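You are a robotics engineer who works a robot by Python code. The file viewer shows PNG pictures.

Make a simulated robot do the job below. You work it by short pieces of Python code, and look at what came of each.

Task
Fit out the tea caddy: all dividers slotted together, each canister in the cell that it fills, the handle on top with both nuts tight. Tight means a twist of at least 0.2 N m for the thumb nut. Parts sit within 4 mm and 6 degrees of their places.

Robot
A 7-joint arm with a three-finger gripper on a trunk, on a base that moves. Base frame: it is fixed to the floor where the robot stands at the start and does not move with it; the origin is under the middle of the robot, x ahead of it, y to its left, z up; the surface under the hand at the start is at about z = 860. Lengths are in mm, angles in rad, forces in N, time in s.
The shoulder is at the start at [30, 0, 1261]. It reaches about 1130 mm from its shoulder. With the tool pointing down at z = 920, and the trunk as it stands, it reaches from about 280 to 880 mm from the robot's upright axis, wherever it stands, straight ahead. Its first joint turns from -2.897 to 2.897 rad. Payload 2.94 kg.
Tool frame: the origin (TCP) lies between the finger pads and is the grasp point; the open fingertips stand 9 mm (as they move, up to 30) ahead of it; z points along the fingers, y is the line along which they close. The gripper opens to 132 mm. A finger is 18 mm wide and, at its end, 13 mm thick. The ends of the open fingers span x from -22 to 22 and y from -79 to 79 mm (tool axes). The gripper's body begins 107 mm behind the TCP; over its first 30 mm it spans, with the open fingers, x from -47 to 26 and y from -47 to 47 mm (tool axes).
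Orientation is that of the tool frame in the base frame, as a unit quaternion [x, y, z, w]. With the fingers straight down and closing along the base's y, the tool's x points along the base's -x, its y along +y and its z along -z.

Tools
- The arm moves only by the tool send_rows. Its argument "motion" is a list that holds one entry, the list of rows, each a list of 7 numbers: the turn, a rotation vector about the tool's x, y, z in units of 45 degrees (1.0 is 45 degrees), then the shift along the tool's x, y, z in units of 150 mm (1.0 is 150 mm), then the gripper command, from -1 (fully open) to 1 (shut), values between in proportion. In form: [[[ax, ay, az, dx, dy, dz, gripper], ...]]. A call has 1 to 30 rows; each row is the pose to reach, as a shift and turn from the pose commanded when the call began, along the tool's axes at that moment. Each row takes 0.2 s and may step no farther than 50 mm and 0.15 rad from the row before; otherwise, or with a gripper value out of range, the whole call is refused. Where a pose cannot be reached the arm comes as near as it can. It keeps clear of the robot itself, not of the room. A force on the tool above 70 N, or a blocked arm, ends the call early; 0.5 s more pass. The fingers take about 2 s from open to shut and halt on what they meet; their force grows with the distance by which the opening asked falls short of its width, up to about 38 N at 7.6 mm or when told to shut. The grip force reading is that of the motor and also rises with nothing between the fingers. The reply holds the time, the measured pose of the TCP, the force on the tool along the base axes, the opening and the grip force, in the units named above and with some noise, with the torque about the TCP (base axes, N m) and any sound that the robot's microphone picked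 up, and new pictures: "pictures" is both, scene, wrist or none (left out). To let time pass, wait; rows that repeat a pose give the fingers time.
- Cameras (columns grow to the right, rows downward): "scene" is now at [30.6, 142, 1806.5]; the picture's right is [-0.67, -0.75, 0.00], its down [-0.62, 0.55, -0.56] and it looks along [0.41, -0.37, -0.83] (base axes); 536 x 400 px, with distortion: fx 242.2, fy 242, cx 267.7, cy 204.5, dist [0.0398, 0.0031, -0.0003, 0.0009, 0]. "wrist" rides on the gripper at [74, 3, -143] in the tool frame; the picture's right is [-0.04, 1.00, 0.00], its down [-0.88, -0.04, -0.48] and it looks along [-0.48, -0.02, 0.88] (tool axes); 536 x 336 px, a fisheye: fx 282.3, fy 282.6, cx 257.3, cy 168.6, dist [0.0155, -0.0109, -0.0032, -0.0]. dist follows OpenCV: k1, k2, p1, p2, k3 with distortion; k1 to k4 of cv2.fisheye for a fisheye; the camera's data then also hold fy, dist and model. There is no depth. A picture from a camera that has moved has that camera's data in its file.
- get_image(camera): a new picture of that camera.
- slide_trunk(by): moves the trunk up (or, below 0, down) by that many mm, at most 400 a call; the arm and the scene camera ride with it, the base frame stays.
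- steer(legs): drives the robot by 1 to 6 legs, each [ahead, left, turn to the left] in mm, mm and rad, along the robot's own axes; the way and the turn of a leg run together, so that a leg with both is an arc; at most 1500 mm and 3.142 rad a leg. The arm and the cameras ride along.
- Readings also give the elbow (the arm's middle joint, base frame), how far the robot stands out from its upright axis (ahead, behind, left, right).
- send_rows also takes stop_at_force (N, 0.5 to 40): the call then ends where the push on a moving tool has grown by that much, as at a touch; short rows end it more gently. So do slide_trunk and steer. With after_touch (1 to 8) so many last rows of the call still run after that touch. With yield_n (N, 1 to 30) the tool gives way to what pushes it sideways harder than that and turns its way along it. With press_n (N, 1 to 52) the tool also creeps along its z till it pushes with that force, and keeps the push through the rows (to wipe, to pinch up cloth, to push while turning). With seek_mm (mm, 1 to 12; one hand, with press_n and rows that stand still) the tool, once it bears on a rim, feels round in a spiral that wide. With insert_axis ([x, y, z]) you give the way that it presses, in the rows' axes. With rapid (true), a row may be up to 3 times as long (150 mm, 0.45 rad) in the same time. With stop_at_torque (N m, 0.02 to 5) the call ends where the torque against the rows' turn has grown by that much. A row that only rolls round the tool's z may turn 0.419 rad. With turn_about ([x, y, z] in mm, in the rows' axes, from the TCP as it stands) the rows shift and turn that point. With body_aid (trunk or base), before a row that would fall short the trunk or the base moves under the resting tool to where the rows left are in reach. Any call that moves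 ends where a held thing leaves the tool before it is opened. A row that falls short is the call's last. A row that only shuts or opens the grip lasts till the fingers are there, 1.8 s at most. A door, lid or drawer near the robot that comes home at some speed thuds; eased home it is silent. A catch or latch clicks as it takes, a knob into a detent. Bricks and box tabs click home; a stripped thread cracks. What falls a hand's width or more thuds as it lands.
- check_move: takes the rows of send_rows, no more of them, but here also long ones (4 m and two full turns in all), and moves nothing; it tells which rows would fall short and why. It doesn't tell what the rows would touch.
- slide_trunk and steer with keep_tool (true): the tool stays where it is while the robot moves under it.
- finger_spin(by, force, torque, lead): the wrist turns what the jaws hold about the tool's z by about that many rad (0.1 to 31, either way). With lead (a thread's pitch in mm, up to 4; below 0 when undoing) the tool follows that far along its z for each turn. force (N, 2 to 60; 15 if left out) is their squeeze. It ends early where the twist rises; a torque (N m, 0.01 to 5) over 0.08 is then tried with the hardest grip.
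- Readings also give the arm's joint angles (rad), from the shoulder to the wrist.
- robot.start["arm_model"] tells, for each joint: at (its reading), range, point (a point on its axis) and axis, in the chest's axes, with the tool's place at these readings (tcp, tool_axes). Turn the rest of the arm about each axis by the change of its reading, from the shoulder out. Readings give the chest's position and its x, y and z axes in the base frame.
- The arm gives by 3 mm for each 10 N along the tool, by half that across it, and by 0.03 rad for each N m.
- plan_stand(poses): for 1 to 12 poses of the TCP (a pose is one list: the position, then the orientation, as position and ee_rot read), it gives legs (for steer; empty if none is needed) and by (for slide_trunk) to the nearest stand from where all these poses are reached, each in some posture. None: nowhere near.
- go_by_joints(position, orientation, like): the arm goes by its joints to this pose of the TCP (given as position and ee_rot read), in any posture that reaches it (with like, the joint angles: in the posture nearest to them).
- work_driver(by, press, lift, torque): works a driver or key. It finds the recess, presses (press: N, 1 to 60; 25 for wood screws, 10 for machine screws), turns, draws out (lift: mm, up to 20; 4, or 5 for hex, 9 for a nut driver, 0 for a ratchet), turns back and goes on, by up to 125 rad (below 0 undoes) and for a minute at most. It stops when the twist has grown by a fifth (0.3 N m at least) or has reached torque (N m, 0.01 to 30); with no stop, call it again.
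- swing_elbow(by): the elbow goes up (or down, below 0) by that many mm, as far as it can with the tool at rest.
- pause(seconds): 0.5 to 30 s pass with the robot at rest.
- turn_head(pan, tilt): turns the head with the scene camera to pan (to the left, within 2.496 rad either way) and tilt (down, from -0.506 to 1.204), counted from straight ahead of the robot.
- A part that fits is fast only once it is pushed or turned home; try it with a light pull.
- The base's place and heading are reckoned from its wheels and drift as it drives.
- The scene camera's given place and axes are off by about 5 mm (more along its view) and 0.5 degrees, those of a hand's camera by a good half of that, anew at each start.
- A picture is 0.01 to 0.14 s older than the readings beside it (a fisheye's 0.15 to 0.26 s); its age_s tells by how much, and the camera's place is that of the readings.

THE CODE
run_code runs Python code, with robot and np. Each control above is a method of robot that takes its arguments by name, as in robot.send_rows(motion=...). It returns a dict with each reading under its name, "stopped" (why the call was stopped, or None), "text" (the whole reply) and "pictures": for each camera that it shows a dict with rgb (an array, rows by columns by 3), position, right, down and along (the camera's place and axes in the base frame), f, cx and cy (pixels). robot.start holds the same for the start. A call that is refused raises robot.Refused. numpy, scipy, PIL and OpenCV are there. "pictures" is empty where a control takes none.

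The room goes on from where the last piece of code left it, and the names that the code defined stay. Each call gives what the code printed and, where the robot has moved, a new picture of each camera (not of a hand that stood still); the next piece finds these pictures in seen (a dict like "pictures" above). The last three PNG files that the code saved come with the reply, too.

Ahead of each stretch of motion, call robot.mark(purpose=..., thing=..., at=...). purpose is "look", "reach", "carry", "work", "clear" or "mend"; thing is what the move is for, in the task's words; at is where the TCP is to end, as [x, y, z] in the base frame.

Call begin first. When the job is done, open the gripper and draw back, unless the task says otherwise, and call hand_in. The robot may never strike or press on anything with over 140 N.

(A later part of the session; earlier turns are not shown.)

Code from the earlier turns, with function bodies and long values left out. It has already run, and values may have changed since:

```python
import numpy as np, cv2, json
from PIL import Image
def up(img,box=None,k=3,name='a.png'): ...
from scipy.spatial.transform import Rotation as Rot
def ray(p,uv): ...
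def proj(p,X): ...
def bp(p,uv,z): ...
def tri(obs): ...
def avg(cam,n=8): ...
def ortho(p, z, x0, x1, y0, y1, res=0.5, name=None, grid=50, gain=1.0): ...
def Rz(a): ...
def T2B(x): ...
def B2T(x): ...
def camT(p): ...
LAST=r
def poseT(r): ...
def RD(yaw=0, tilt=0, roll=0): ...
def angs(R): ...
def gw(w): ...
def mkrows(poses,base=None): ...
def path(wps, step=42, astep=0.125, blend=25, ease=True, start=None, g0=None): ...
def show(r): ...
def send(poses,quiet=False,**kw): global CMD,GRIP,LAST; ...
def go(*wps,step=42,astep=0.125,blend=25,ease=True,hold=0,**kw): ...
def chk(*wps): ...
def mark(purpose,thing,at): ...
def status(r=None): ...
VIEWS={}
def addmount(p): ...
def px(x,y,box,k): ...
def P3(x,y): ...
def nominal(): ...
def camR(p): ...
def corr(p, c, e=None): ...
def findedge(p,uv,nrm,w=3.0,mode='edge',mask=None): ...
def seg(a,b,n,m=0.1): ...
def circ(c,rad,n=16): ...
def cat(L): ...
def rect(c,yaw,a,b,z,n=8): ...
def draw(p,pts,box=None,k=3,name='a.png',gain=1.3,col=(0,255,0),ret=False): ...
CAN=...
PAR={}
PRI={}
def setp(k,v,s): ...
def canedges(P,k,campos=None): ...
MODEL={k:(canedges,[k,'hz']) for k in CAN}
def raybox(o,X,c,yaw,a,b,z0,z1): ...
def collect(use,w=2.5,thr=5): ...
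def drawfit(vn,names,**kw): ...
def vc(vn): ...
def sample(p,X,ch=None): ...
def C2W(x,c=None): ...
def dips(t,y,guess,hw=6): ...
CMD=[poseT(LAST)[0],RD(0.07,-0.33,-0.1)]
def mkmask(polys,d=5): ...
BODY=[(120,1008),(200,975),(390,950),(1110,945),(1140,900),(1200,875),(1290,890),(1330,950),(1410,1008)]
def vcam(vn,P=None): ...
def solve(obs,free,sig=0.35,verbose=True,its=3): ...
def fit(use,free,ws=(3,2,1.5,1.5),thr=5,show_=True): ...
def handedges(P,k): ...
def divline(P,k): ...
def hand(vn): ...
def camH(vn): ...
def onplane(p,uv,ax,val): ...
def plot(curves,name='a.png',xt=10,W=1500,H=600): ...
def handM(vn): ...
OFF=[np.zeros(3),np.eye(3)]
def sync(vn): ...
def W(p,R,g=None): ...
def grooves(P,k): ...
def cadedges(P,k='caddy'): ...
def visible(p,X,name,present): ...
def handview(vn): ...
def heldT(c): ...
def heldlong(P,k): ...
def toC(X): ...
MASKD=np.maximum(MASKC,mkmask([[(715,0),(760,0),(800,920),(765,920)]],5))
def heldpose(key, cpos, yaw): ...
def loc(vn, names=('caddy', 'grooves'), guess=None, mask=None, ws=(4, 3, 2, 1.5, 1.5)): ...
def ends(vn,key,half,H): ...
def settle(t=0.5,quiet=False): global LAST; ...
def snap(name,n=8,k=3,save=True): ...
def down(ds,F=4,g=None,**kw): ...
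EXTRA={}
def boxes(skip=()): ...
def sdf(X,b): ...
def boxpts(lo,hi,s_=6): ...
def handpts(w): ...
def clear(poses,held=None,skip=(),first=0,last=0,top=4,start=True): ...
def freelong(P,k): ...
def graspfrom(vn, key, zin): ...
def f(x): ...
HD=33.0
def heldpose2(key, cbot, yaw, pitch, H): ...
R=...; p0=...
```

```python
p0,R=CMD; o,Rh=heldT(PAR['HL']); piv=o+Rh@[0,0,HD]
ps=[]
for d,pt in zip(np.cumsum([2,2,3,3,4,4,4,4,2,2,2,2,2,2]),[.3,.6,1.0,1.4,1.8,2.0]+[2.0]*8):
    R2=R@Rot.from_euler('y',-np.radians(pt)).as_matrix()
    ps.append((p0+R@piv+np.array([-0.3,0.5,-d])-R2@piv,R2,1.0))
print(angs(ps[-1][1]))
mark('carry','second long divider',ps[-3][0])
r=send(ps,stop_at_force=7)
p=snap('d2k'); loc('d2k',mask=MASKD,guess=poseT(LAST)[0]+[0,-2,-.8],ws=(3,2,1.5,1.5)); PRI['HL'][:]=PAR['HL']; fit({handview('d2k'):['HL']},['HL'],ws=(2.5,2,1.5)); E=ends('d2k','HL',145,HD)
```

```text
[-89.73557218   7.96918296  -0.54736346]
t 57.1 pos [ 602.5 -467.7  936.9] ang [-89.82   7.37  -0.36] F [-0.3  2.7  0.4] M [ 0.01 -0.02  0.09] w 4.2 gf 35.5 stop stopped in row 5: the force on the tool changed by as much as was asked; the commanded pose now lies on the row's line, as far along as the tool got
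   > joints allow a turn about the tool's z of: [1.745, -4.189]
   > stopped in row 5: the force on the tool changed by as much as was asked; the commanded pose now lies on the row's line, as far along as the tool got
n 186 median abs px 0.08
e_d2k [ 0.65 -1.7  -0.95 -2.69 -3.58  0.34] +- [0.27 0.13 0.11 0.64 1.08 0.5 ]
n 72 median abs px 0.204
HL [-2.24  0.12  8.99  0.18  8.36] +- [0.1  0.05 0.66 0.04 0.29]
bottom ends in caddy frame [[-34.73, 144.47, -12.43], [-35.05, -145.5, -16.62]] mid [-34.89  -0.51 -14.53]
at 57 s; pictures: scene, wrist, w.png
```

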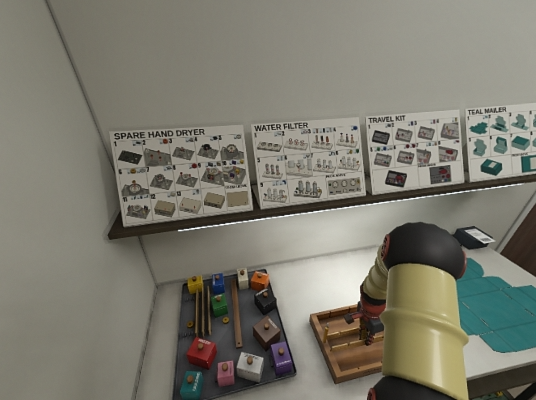

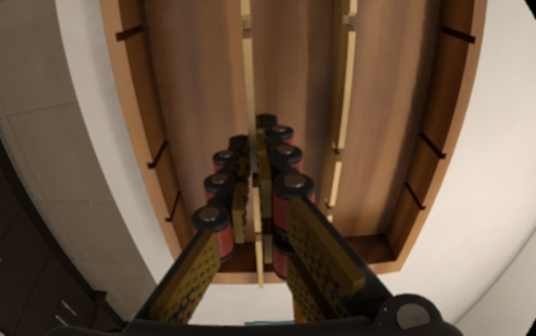

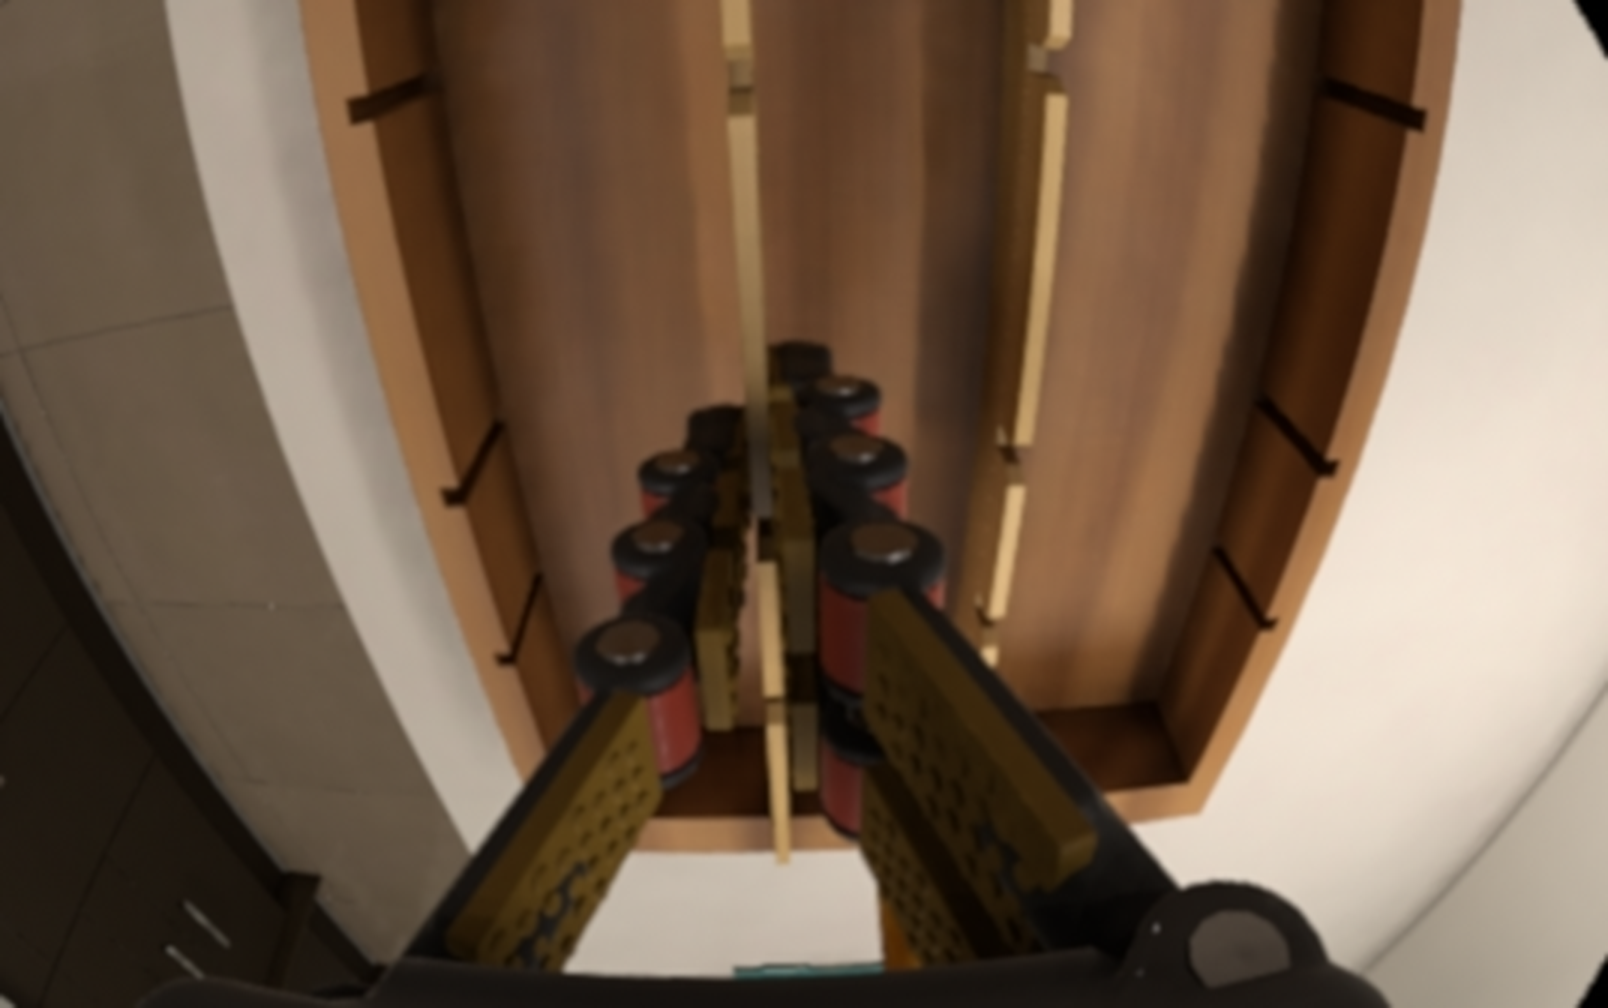

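```python
p0,R=CMD
ps=[]
for d,pt in zip(np.cumsum([2,3,4,4,4,3,2,2,2,2,2]),[.2,.4,.6]+[.7]*8):
    R2=R@Rot.from_euler('y',-np.radians(pt)).as_matrix()
    ps.append((p0+R@piv+np.array([-0.3,0.7,-d])-R2@piv,R2,1.0))
r=send(ps,stop_at_force=10)
p=snap('d2l'); loc('d2l',mask=MASKD,guess=poseT(LAST)[0]+[0,-2,-.8],ws=(3,2,1.5,1.5)); PRI['HL'][:]=PAR['HL']; fit({handview('d2l'):['HL']},['HL'],ws=(2.5,2,1.5)); E=ends('d2l','HL',145,HD)
```

```text
t 59.9 pos [ 603.1 -466.9  912.9] ang [-89.75   8.18  -0.27] F [-1.4  2.6  0.3] M [ 0.08 -0.02  0.04] w 4.2 gf 35.8 stop stopped in row 11: the force on the tool changed by as much as was asked; the commanded pose now lies on the row's line, as far along as the tool got
   > joints allow a turn about the tool's z of: [1.745, -4.363]
   > stopped in row 11: the force on the tool changed by as much as was asked; the commanded pose now lies on the row's line, as far along as the tool got
n 191 median abs px 0.064
e_d2l [ 0.28 -2.2  -1.44 -2.43 -2.35 -1.07] +- [0.22 0.1  0.09 0.53 0.91 0.47]
n 72 median abs px 0.306
HL [-2.24  0.04  8.92  0.16  8.14] +- [0.1  0.05 0.65 0.04 0.29]
bottom ends in caddy frame [[-34.96, 144.18, -39.38], [-35.21, -145.82, -38.46]] mid [-35.09  -0.82 -38.92]
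at 60 s; pictures: scene, wrist, w.png
```

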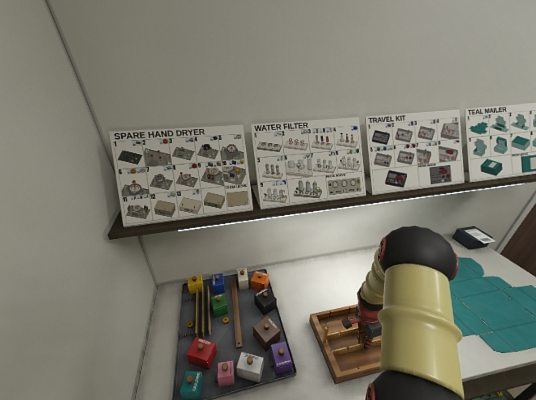

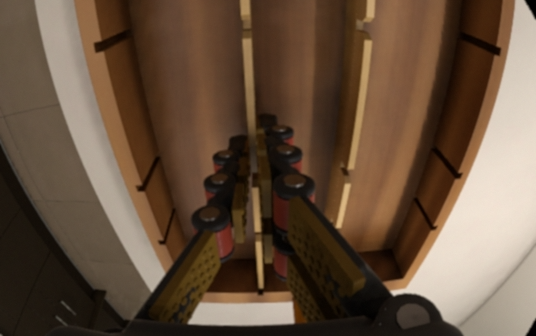

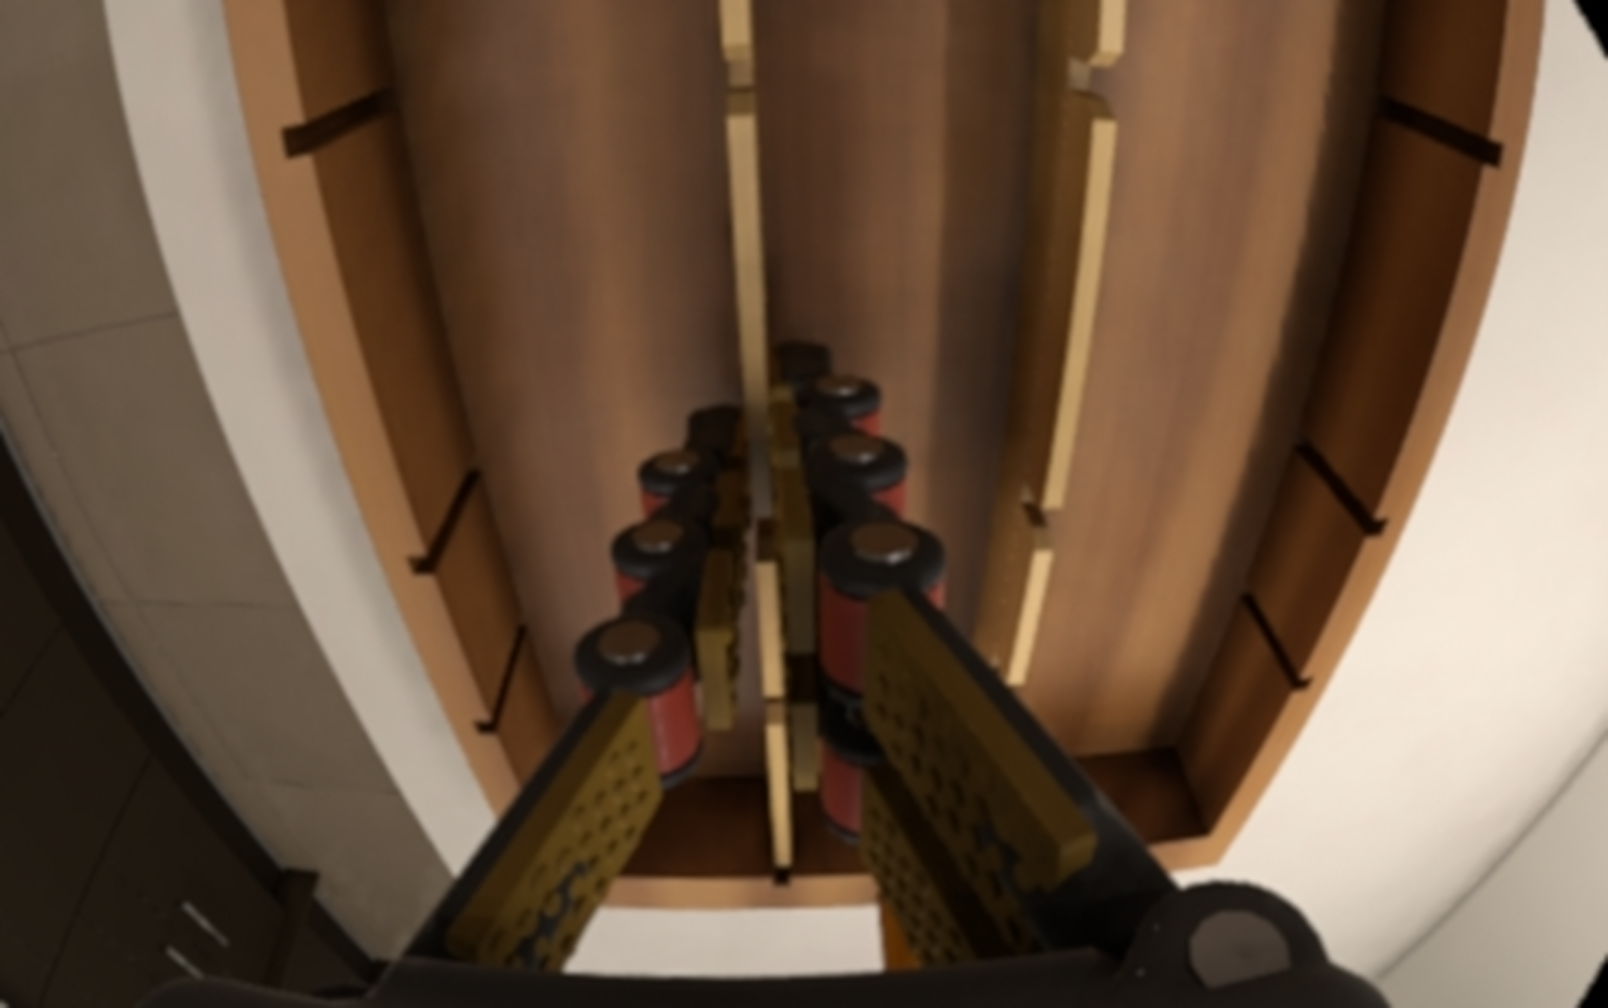

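```python
def vortho(p,v,u0,u1,z0,z1,res=0.2,gain=2.0,slope=0):
    us=np.arange(u0,u1,res); zs=np.arange(z1,z0,-res); Z,U=np.meshgrid(zs,us,indexing='ij')
    uv=proj(p,np.c_[U.ravel(),v+slope*(U.ravel()-885),Z.ravel()]).astype(np.float32)
    im=np.clip(cv2.remap(p['f32'],uv[:,0].reshape(U.shape),uv[:,1].reshape(U.shape),cv2.INTER_CUBIC)*gain,0,255).astype(np.uint8).copy()
    for u in np.arange(np.ceil(u0/20)*20,u1,20):
        c=int((u-u0)/res); cv2.line(im,(c,0),(c,10),(0,255,255),1); cv2.putText(im,str(int(u)),(c-14,22),0,0.4,(0,255,255),1)
    for z in np.arange(np.ceil(z0/10)*10,z1,10):
        c=int((z1-z)/res); cv2.line(im,(0,c),(10,c),(0,255,255),1); cv2.putText(im,str(int(z)),(12,c+4),0,0.4,(0,255,255),1)
    return im
setp('e_d2b',np.zeros(6),[3,3,3,4,4,4]); VIEWS['d2b']['mask']=MASKD; fit({'d2b':list(CAN)+['handle']},['e_d2b'],ws=(3,2,1.5,1.5))
A=vcam('d1a'); B=vcam('d1b'); C=vcam('d2a'); D=vcam('d2b')
for nm,a,b,c,d in[('S0 near top',(1312,262),(1450,318),(376,603),(311,739)),('S1 near top',(1378,268),(1520,323),(451,602),(397,742)),('S2 near top',(1437,273),(1578,331),(529,605),(490,748))]:
    print(nm,tri([(A,P3(*a)),(B,P3(*b)),(C,P3(*c)),(D,P3(*d))]))
for nm,a,b in[('S0 far top',(1178,818),(1017,815)),('S1 far',(1227,820),(1059,808)),('S2 far',(1275,806),(1101,803))]:
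    print(nm,tri([(A,P3(*a)),(vcam('t0'),P3(*b))]))
Image.fromarray(np.vstack([vortho(vcam(v),101,760,1040,855,925) for v in('d1a','d1b','t0','w1')])).save('a.png')
```

```text
n 87 median abs px 0.246
e_d2b [ 0.44 -1.23 -2.45  5.67 -2.62  0.52] +- [0.21 0.24 0.24 1.12 1.26 0.93]
S0 near top (array([786.40001726, 105.38902373, 904.59186512]), [array([-0.1,  0.7]), array([0.6, 0.3]), array([-0.1, -0.4]), array([-0.2, -0.5])])
S1 near top (array([786.27675046, 130.46402216, 904.2382544 ]), [array([0.2, 0.3]), array([0. , 0.3]), array([-0.1, -0.4]), array([-0.1, -0.2])])
S2 near top (array([786.4134015 , 154.95159203, 904.88823816]), [array([0.4, 0.9]), array([0. , 0.1]), array([-0.1, -0.9]), array([-0.4, -0.2])])
S0 far top (array([993.94126738, 102.86726524, 910.62665834]), [array([-0.2,  2.3]), array([ 0.2, -1.6])])
S1 far (array([1000.6978924 ,  128.85085757,  906.76008262]), [array([ 0. , -0.3]), array([-0. ,  0.2])])
S2 far (array([1007.55763554,  157.85252   ,  899.77383515]), [array([-0. ,  0.3]), array([ 0. , -0.2])])
at 60 s; pictures: a.png
```

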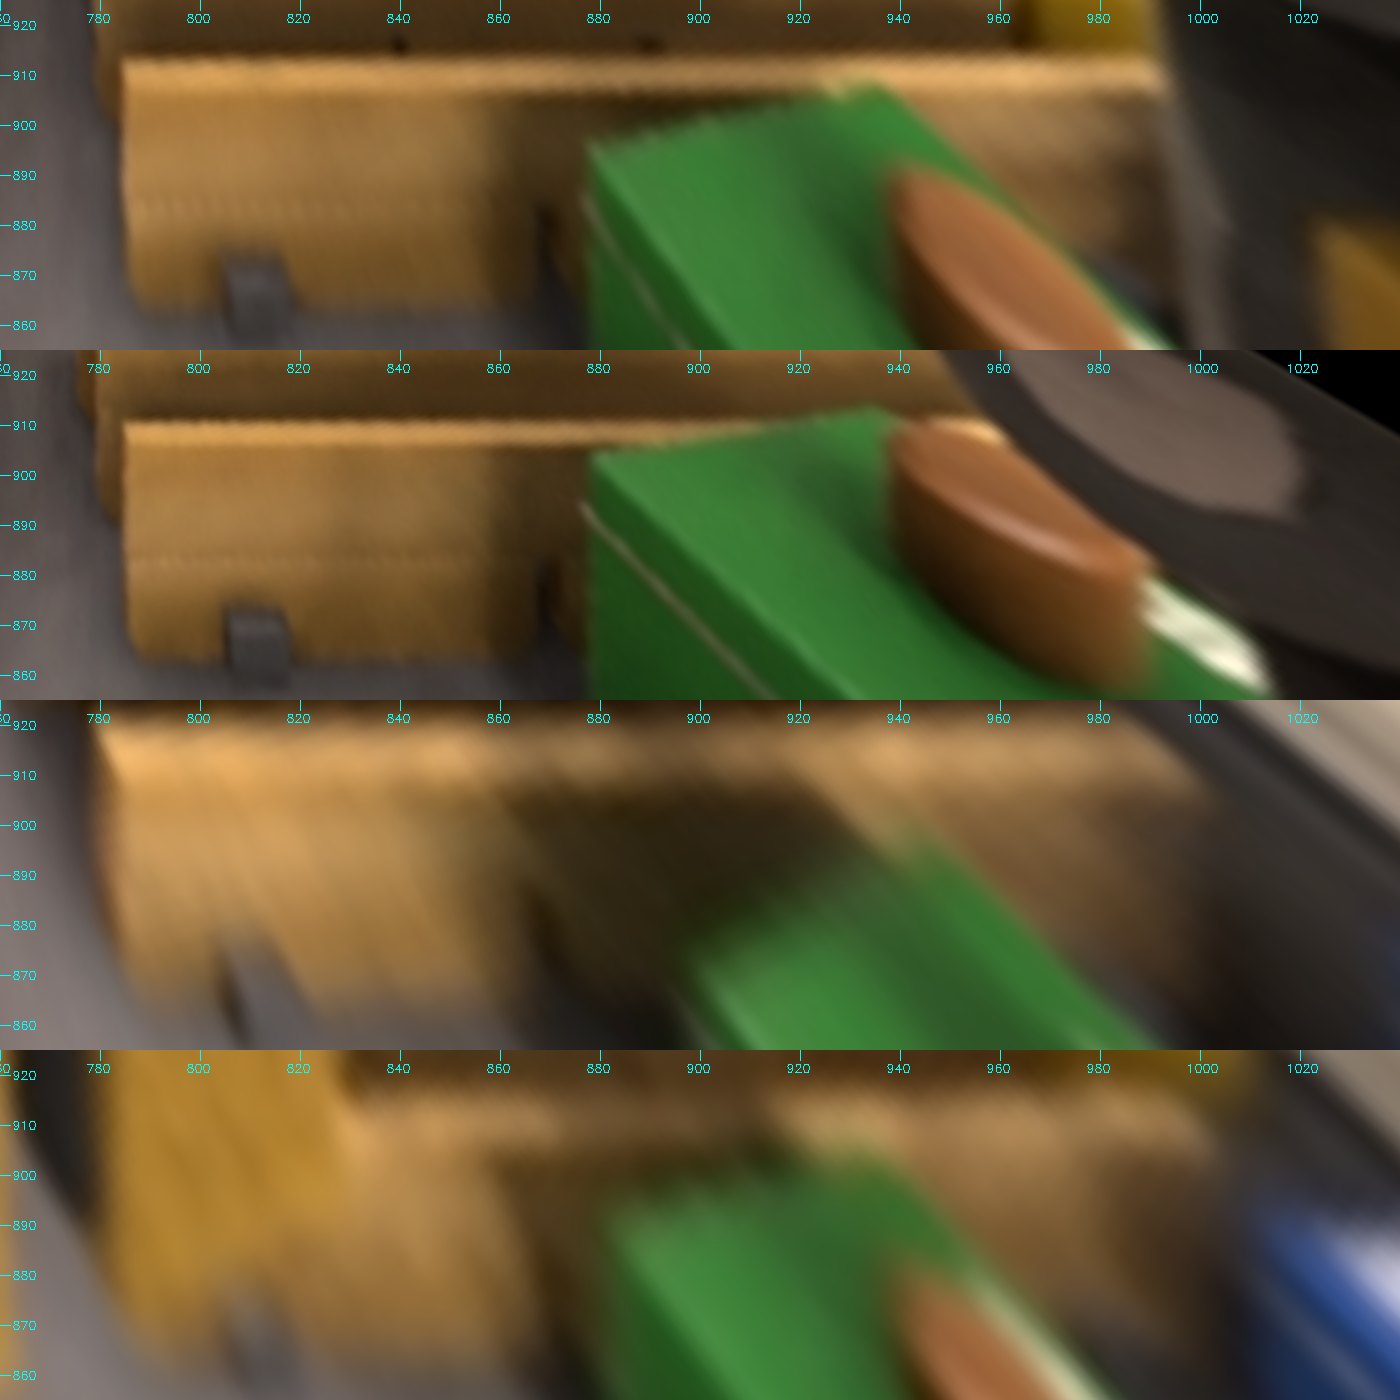

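```python
Image.fromarray(np.vstack([vortho(vcam(v),vv,760,1040,855,915,gain=3,slope=-0.005) for v,vv in(('d1a',127.5),('t0',127.5),('d1a',152.3),('t0',152.3))])).save('a.png')
Image.fromarray(np.vstack([vortho(vcam(v),vv,760,1040,855,915,gain=3,slope=-0.005) for v,vv in(('d2a',156.3),('d2b',156.3),('d2a',131.5),('d2a',106.5))])).save('b.png')
Image.fromarray(np.vstack([vortho(vcam(v),vv,760,1040,855,915,gain=3,slope=-0.005) for v,vv in(('w1',127.5),('w1',152.3),('w0',127.5),('w0',152.3))])).save('c.png')
```

```text
at 60 s; pictures: a.png, b.png, c.png
```

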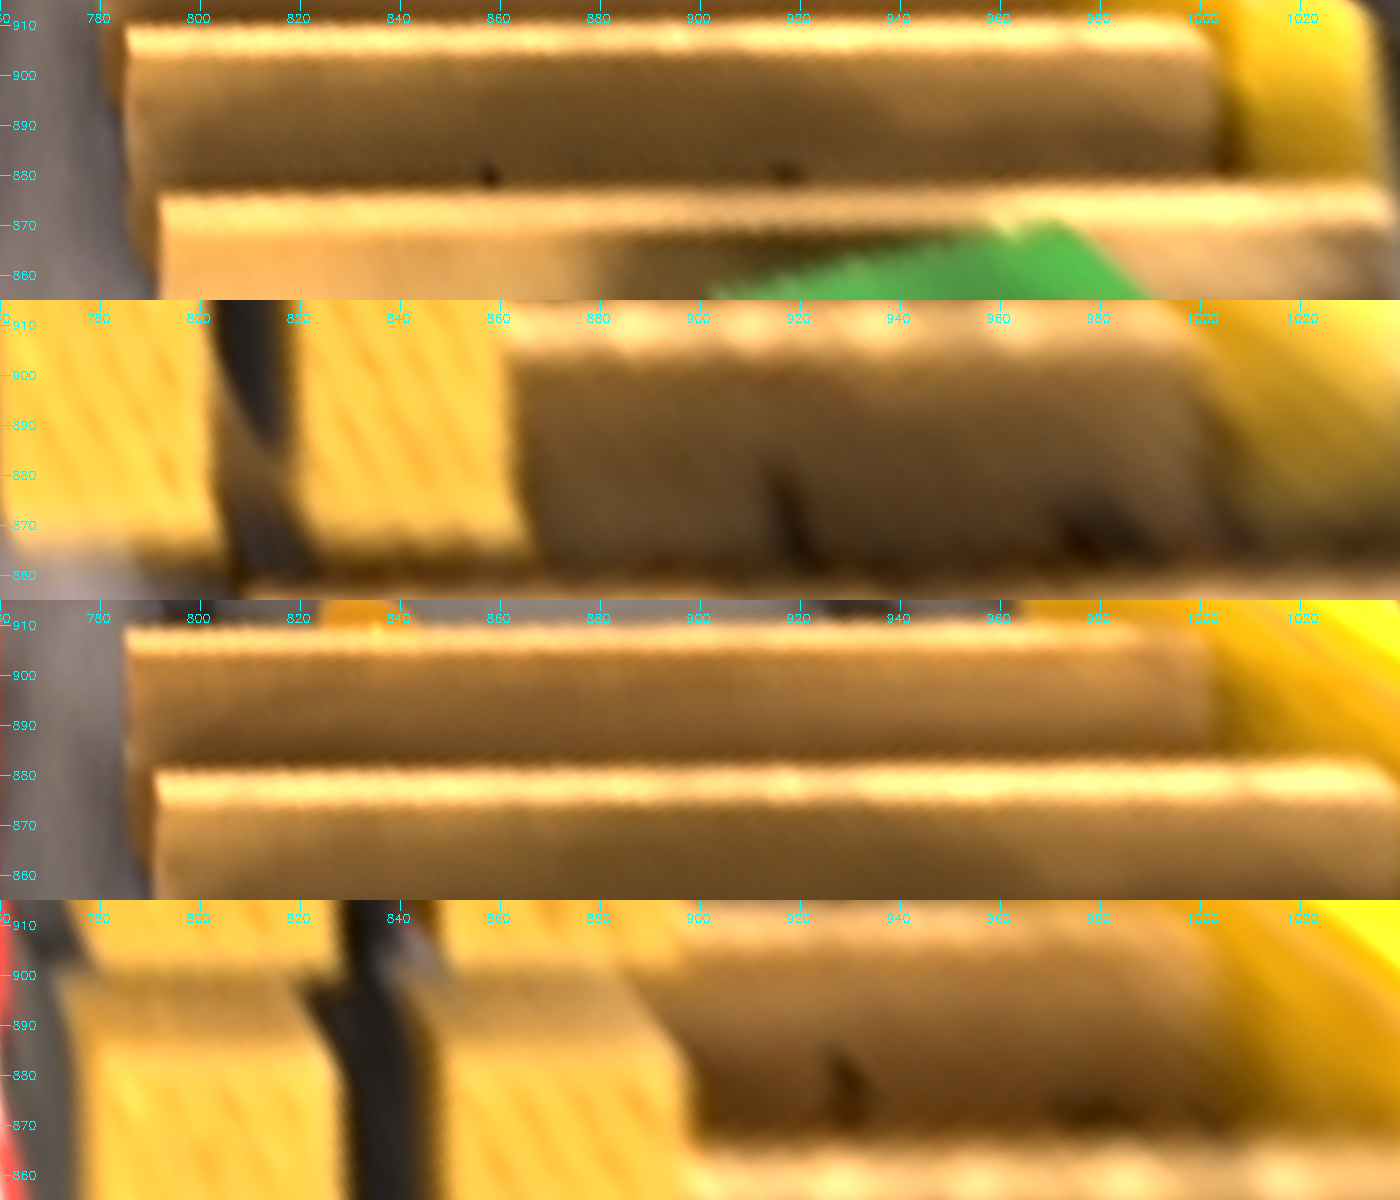

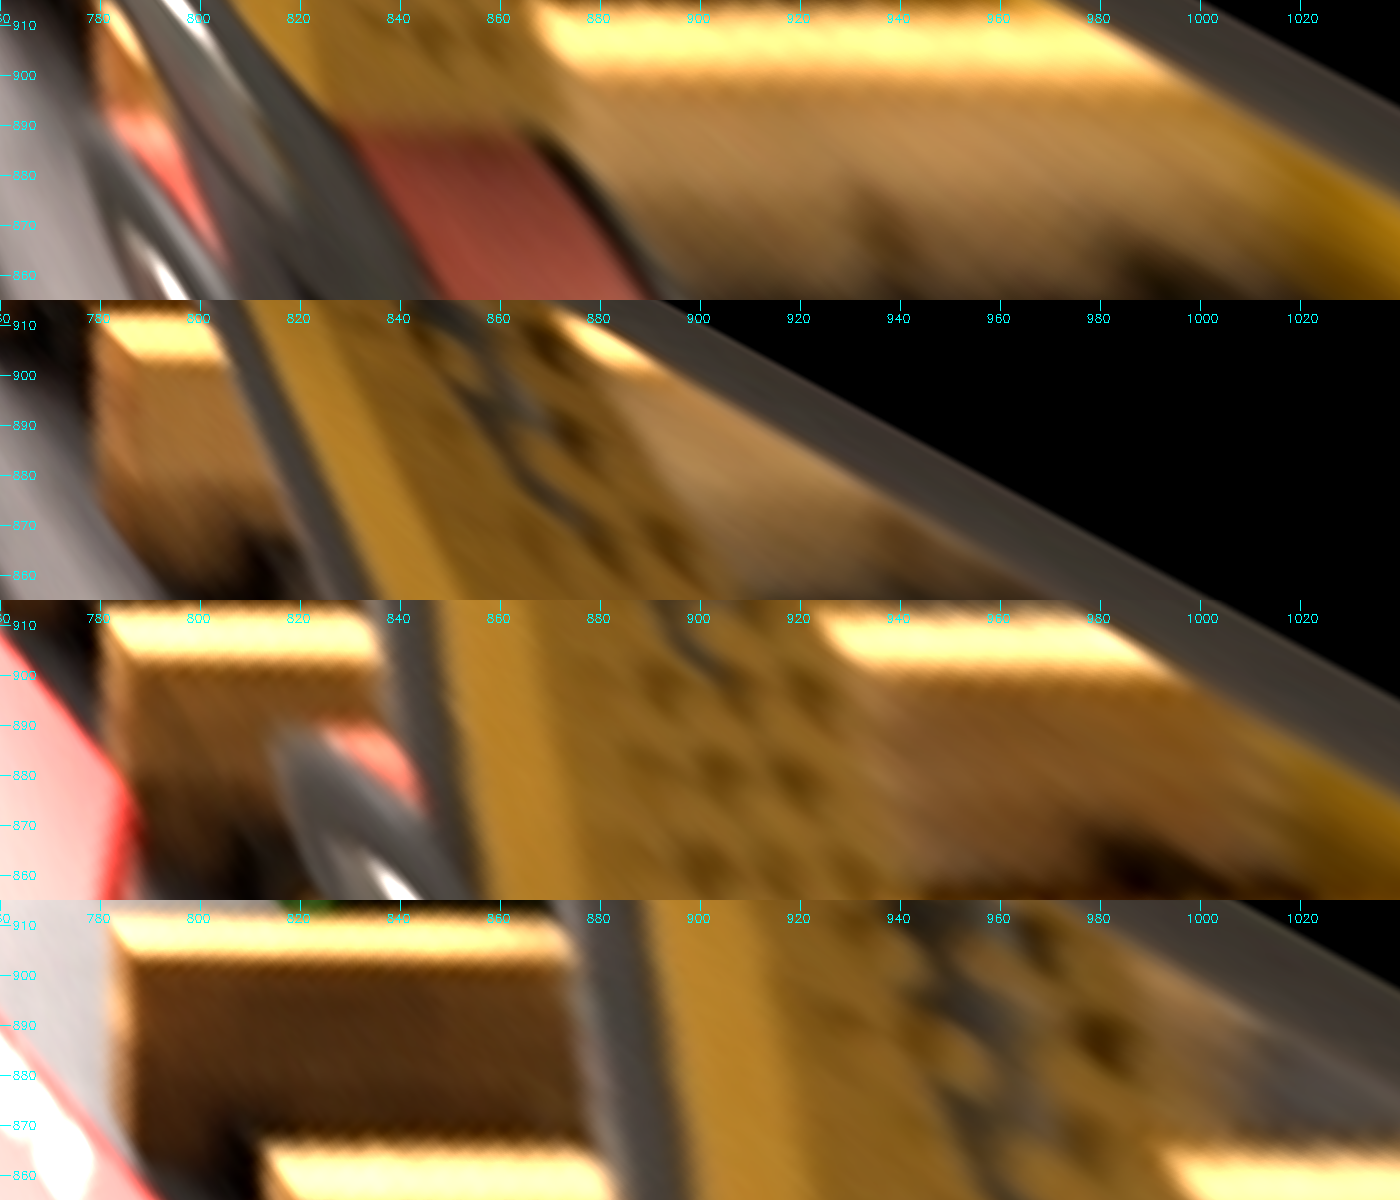

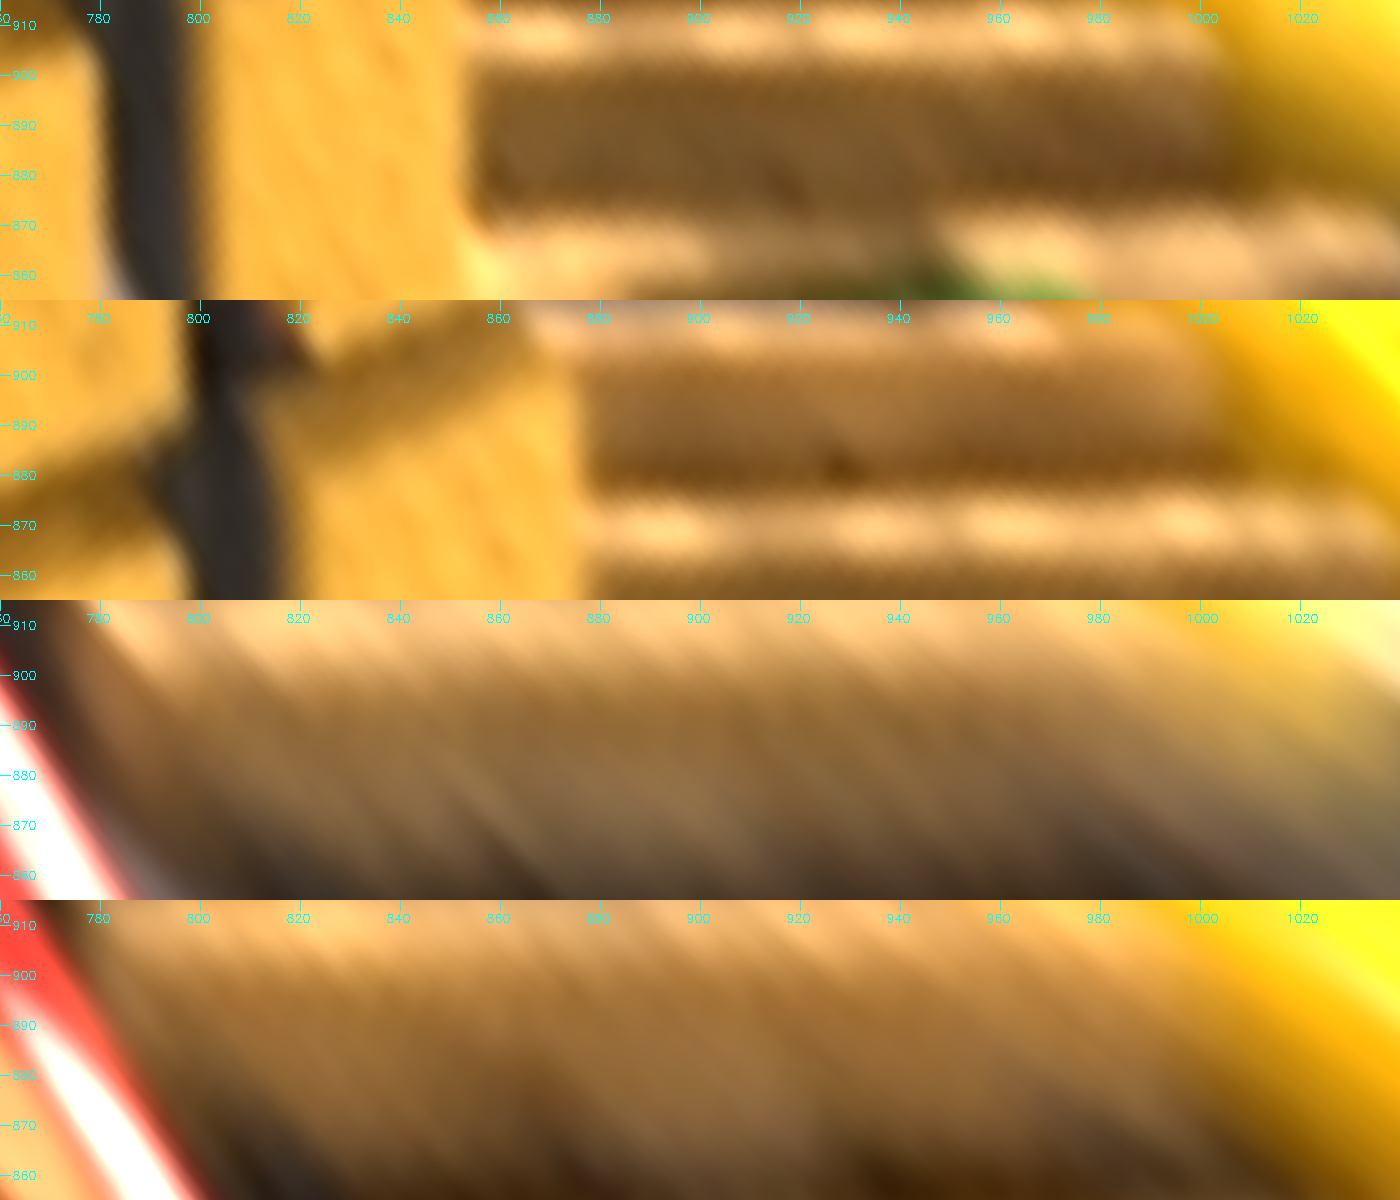

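```python
EXTRA['D2']=(PAR['caddy'][0]-35.6,PAR['caddy'][1],0,4,289,870,903)
for i,v in enumerate((104.3,129.6,154.6)): EXTRA['S%d'%i]=(894.3,v,-0.3,219,4,862,904.6)
mark('clear','second long divider',CMD[0]+[0,0,60])
r=send([(CMD[0],CMD[1],gw(22))])
OFF[0]=np.array([0.0,0.5,0.5]); OFF[1]=np.eye(3)
ps=path([(CMD[0]+[0,0,70],CMD[1],gw(22)),W([600,-420,1060],RD(-75,3)),W([640,-290,1075],RD(-50)),W([790,100,1010],RD(-3)),W([831,155,985],RD(-0.3),gw(20)),W([831,155,962],RD(-0.3))],blend=30)
d=clear(ps,first=1)
if d>8:
    mark('reach','first short divider',[831,155,916])
    r=send(ps); settle(); p=snap('s2a'); status()
```

```text
t 60.9 pos [ 603.2 -466.7  912.5] ang [-89.75   8.18  -0.27] F [-0.  -0.4 -0.6] M [-0.02  0.01  0.01] w 22.0 gf 0.1 stop None
   > mean force: [-0.02, 1.4, 0.5]
   > joints allow a turn about the tool's z of: [1.745, -4.363]
rows 22 closest: [((11.5, 6), ('hand', 'post L')), ((14.8, 1), ('hand', 'D2')), ((27.7, 21), ('hand', 'S1')), ((28.8, 21), ('hand', 'S2'))]
t 66.6 pos [833.4 154.8 961.9] ang [-0.62  0.03 -0.23] F [-0.4  0.   0.4] M [ 0.02 -0.02  0.  ] w 20.0 gf 0.1 stop None
   > joints allow a turn about the tool's z of: [2.443, -3.316]
t 67.1 pos [834.4 154.9 963.3] ang [-0.62  0.03 -0.23] F [-0.4  0.   0.1] M [-0.01 -0.01 -0.02] w 20.0 gf 0.0 stop None
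   > mean force: [-0.39, 0.5, 0.18]
q [-0.211, 0.728, 0.428, 1.147, -0.003, 0.834, 0.447] elbow [ 521.    9. 1481.] trunk [-325.0, 215.0] base [123.1, -181.7, 0.006]
at 67 s; pictures: scene, wrist, w.png
```

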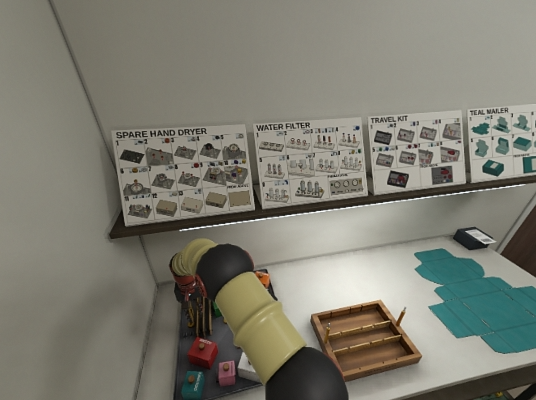

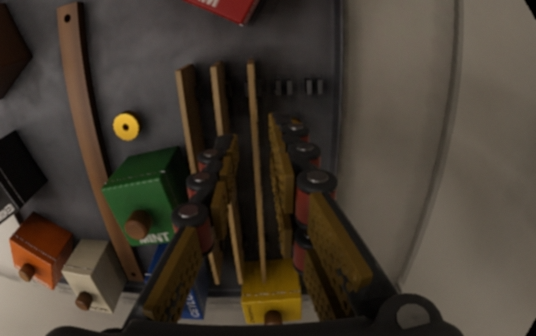

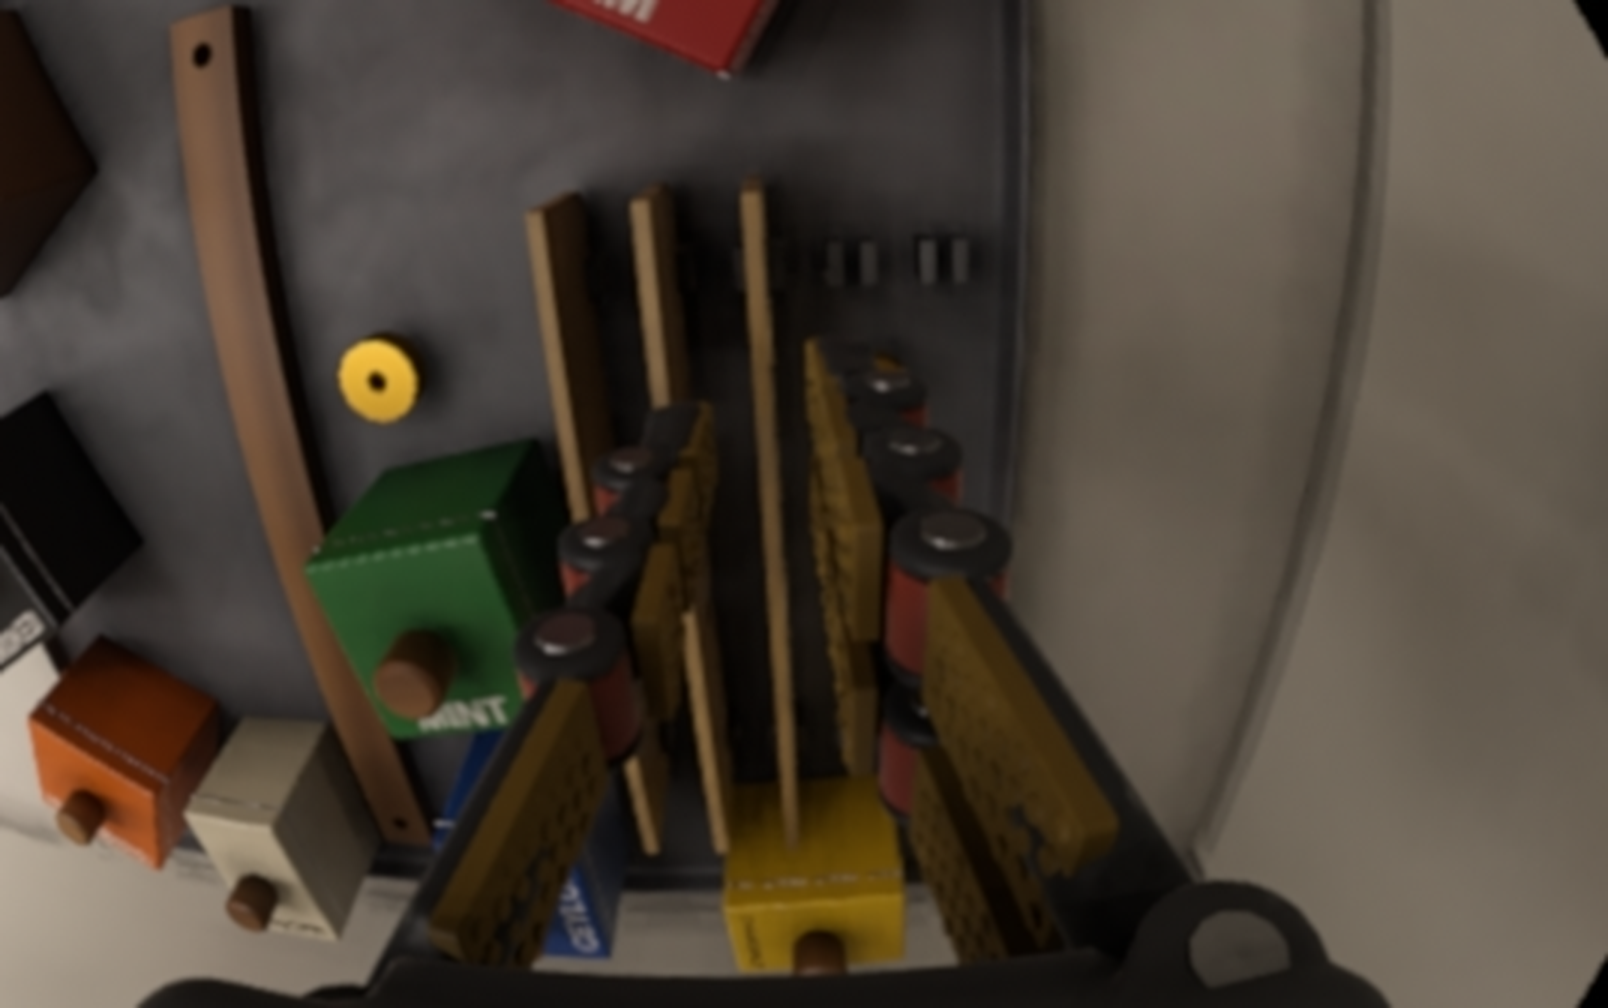

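```python
MASK20=mkmask([BODY,[(645,405),(712,398),(717,480),(685,610),(672,715),(640,745),(530,965),(360,985),(525,690),(515,635),(560,595),(557,530),(592,500),(592,455),(640,440)],
  [(803,335),(870,335),(880,365),(927,375),(930,420),(962,440),(965,500),(1012,525),(1012,590),(1200,880),(1150,960),(950,960),(905,825),(880,795),(842,775),(805,560)]])
VIEWS['s2a']['mask']=MASK20
setp('e_s2a',np.zeros(6),[3,3,3,4,4,4]); fit({'s2a':list(CAN)+['handle']},['e_s2a'],ws=(3,2,1.5,1.5))
q=vcam('s2a')
for nm,a,b in[('S2',(751,191),(792,848)),('S1',(638,203),(721,853)),('S0',(535,212),(652,853))]:
    A_,B_=bp(q,[P3(*a),P3(*b)],904.6); print(nm,A_.round(1),B_.round(1),np.linalg.norm(A_-B_).round(1))
    setp(nm,[(A_[0]+B_[0])/2,(A_[1]+B_[1])/2,np.degrees(np.arctan2(B_[1]-A_[1],B_[0]-A_[0]))],[3,3,1])
setp('sh',[904.6,109.2,4.1],[2,1,.3])
def shorttop(P,k):
    c=P[k]; z,hl,w=P['sh']; R=Rz(np.radians(c[2])); o=np.array([c[0],c[1],z])
    X,T=cat([seg([-106,e,0],[104,e,0],30,0) for e in(-w/2,w/2)]+[seg([e,-.5,0],[e,.5,0],4,0) for e in(-hl,hl)])
    return o+X@R.T,T@R.T
for k in('S0','S1','S2'): MODEL[k]=(shorttop,[k,'sh'])
SS=['S0','S1','S2']
fit({'s2a':SS},SS,ws=(1.5,1.5,1.2),thr=3)
print(tri([(q,P3(535,212)),(vcam('d1b'),P3(1450,318)),(vcam('d2a'),P3(376,603)),(vcam('d2b'),P3(311,739))]))
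print(tri([(q,P3(721,853)),(vcam('d1a'),P3(1227,820))]))
drawfit('s2a',SS,box=(160,40,300,300),k=5,name='a.png',gain=2)
sync('s2a')
```

```text
n 202 median abs px 0.284
e_s2a [ 0.87  0.96 -3.35 -1.62 -1.32 -0.96] +- [0.25 0.27 0.24 0.9  0.83 0.67]
S2 [785.8 155.5 904.6] [1003.   155.5  904.6] 217.2
S1 [786.6 129.8 904.6] [1004.9  130.1  904.6] 218.2
S0 [786.2 105.5 904.6] [1004.7  105.1  904.6] 218.5
n 156 median abs px 0.227
S0 [895.68 105.07  -0.03] +- [0.15 0.09 0.07]
S1 [895.23 130.18   0.06] +- [0.15 0.07 0.05]
S2 [895.22 155.39   0.03] +- [0.14 0.07 0.06]
(array([786.54887788, 105.36606039, 904.51323756]), [array([-0.1,  0.4]), array([0.4, 0.5]), array([-0. , -0.3]), array([-0.2, -0.5])])
(array([1003.44833578,  130.28740996,  905.39251382]), [array([ 0. , -0.2]), array([0. , 0.2])])
hand [835.42 155.57 960.06] [-0.67  0.1  -0.32] cmd-hand [-4.42 -0.07  2.44] [0.32 0.1  0.37]
at 67 s; pictures: a.png
```

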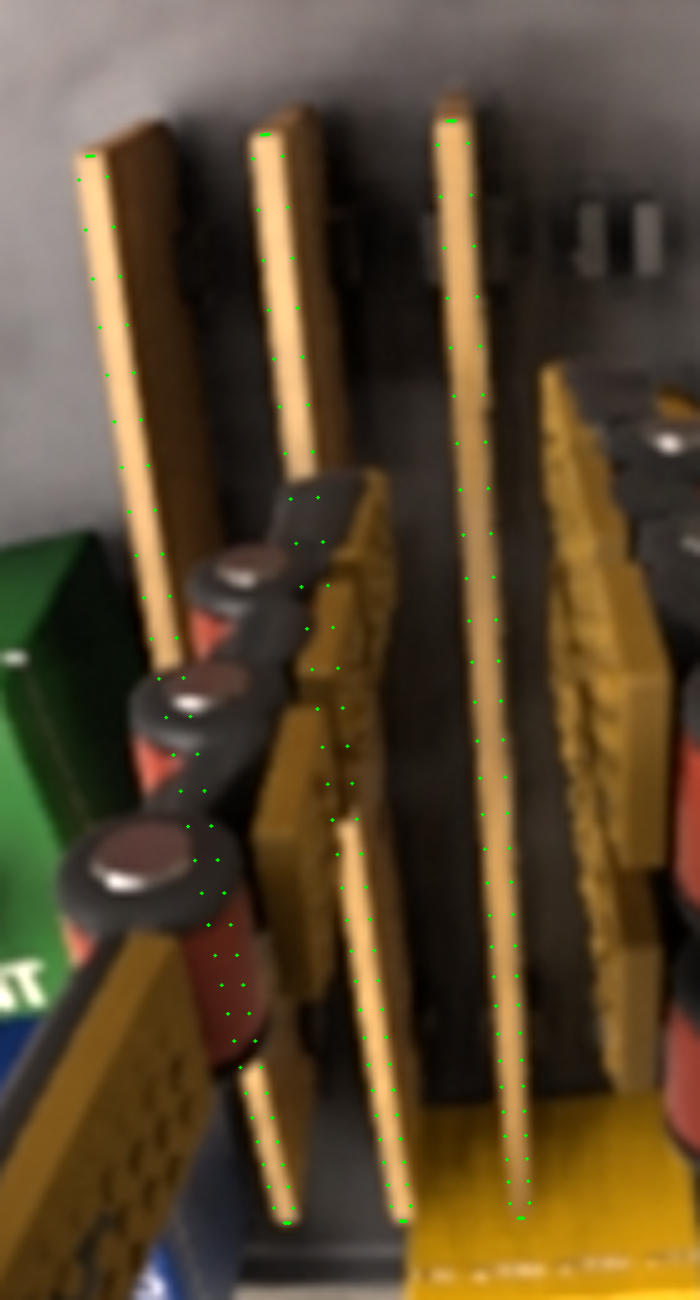

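```python
for k in SS: EXTRA[k]=(PAR[k][0],PAR[k][1],PAR[k][2],218.4,4,862,904.6)
g=np.array([840.0,PAR['S2'][1]-0.03,915]); Rg=RD(0.03)
ps=[W(g+[0,0,34],Rg,gw(13)),W(g+[0,0,21],Rg,gw(12)),W(g+[0,0,8],Rg,gw(12)),W(g,Rg,gw(12))]
clear(ps)
r=send(ps); r=send([(CMD[0],CMD[1],1.0)]); p=snap('s2b')
def heldshort(P,k):
    o,R=heldT(P[k]); z,hl,w=P['sh']; x0=HS0[0]
    L=[]
    for e in(-w/2,w/2): L+=[seg([106,e,0],[24-x0,e,0],8,0),seg([-92-x0,e,0],[-104,e,0],20,0)]
    L+=[seg([e,-.5,0],[e,.5,0],4,0) for e in(-hl,hl)]
    X,T=cat(L); return o+X@R.T,T@R.T
HS0=[-55.2]; MODEL['HS']=(heldshort,['HS','sh'])
setp('HS',[-55.2,0,10,0,0],[3,3,1.0,2,0.5]); fit({handview('s2b'):['HS']},['HS'],ws=(3,2,1.5,1.5),thr=3)
drawfit('Hs2b',['HS'],box=(200,0,320,336),k=4,name='a.png',gain=2)
```

```text
rows 4 closest: [((2.3, 3), ('hand', 'S1')), ((3.8, 3), ('hand', 'S2')), ((21.4, 3), ('hand', 'S0')), ((23.0, 3), ('hand', 'table'))]
t 68.2 pos [838.1 154.2 916.1] ang [0.29 0.1  0.13] F [-0.6  0.1 -0.2] M [0.04 0.02 0.03] w 12.4 gf 0.0 stop None
   > joints allow a turn about the tool's z of: [2.443, -3.316]
t 69.3 pos [837.6 154.3 916. ] ang [ 0.29 -0.02  0.23] F [1.1 3.  1.1] M [ 0.12 -0.03 -0.07] w 4.2 gf 35.7 stop None
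   > mean force: [0.3, 0.81, -0.03]
   > joints allow a turn about the tool's z of: [2.443, -3.316]
n 63 median abs px 0.176
HS [-56.05  -0.41   9.58   0.11   0.09] +- [0.21 0.06 0.73 0.04 0.33]
at 69 s; pictures: scene, wrist, w.png, a.png
```

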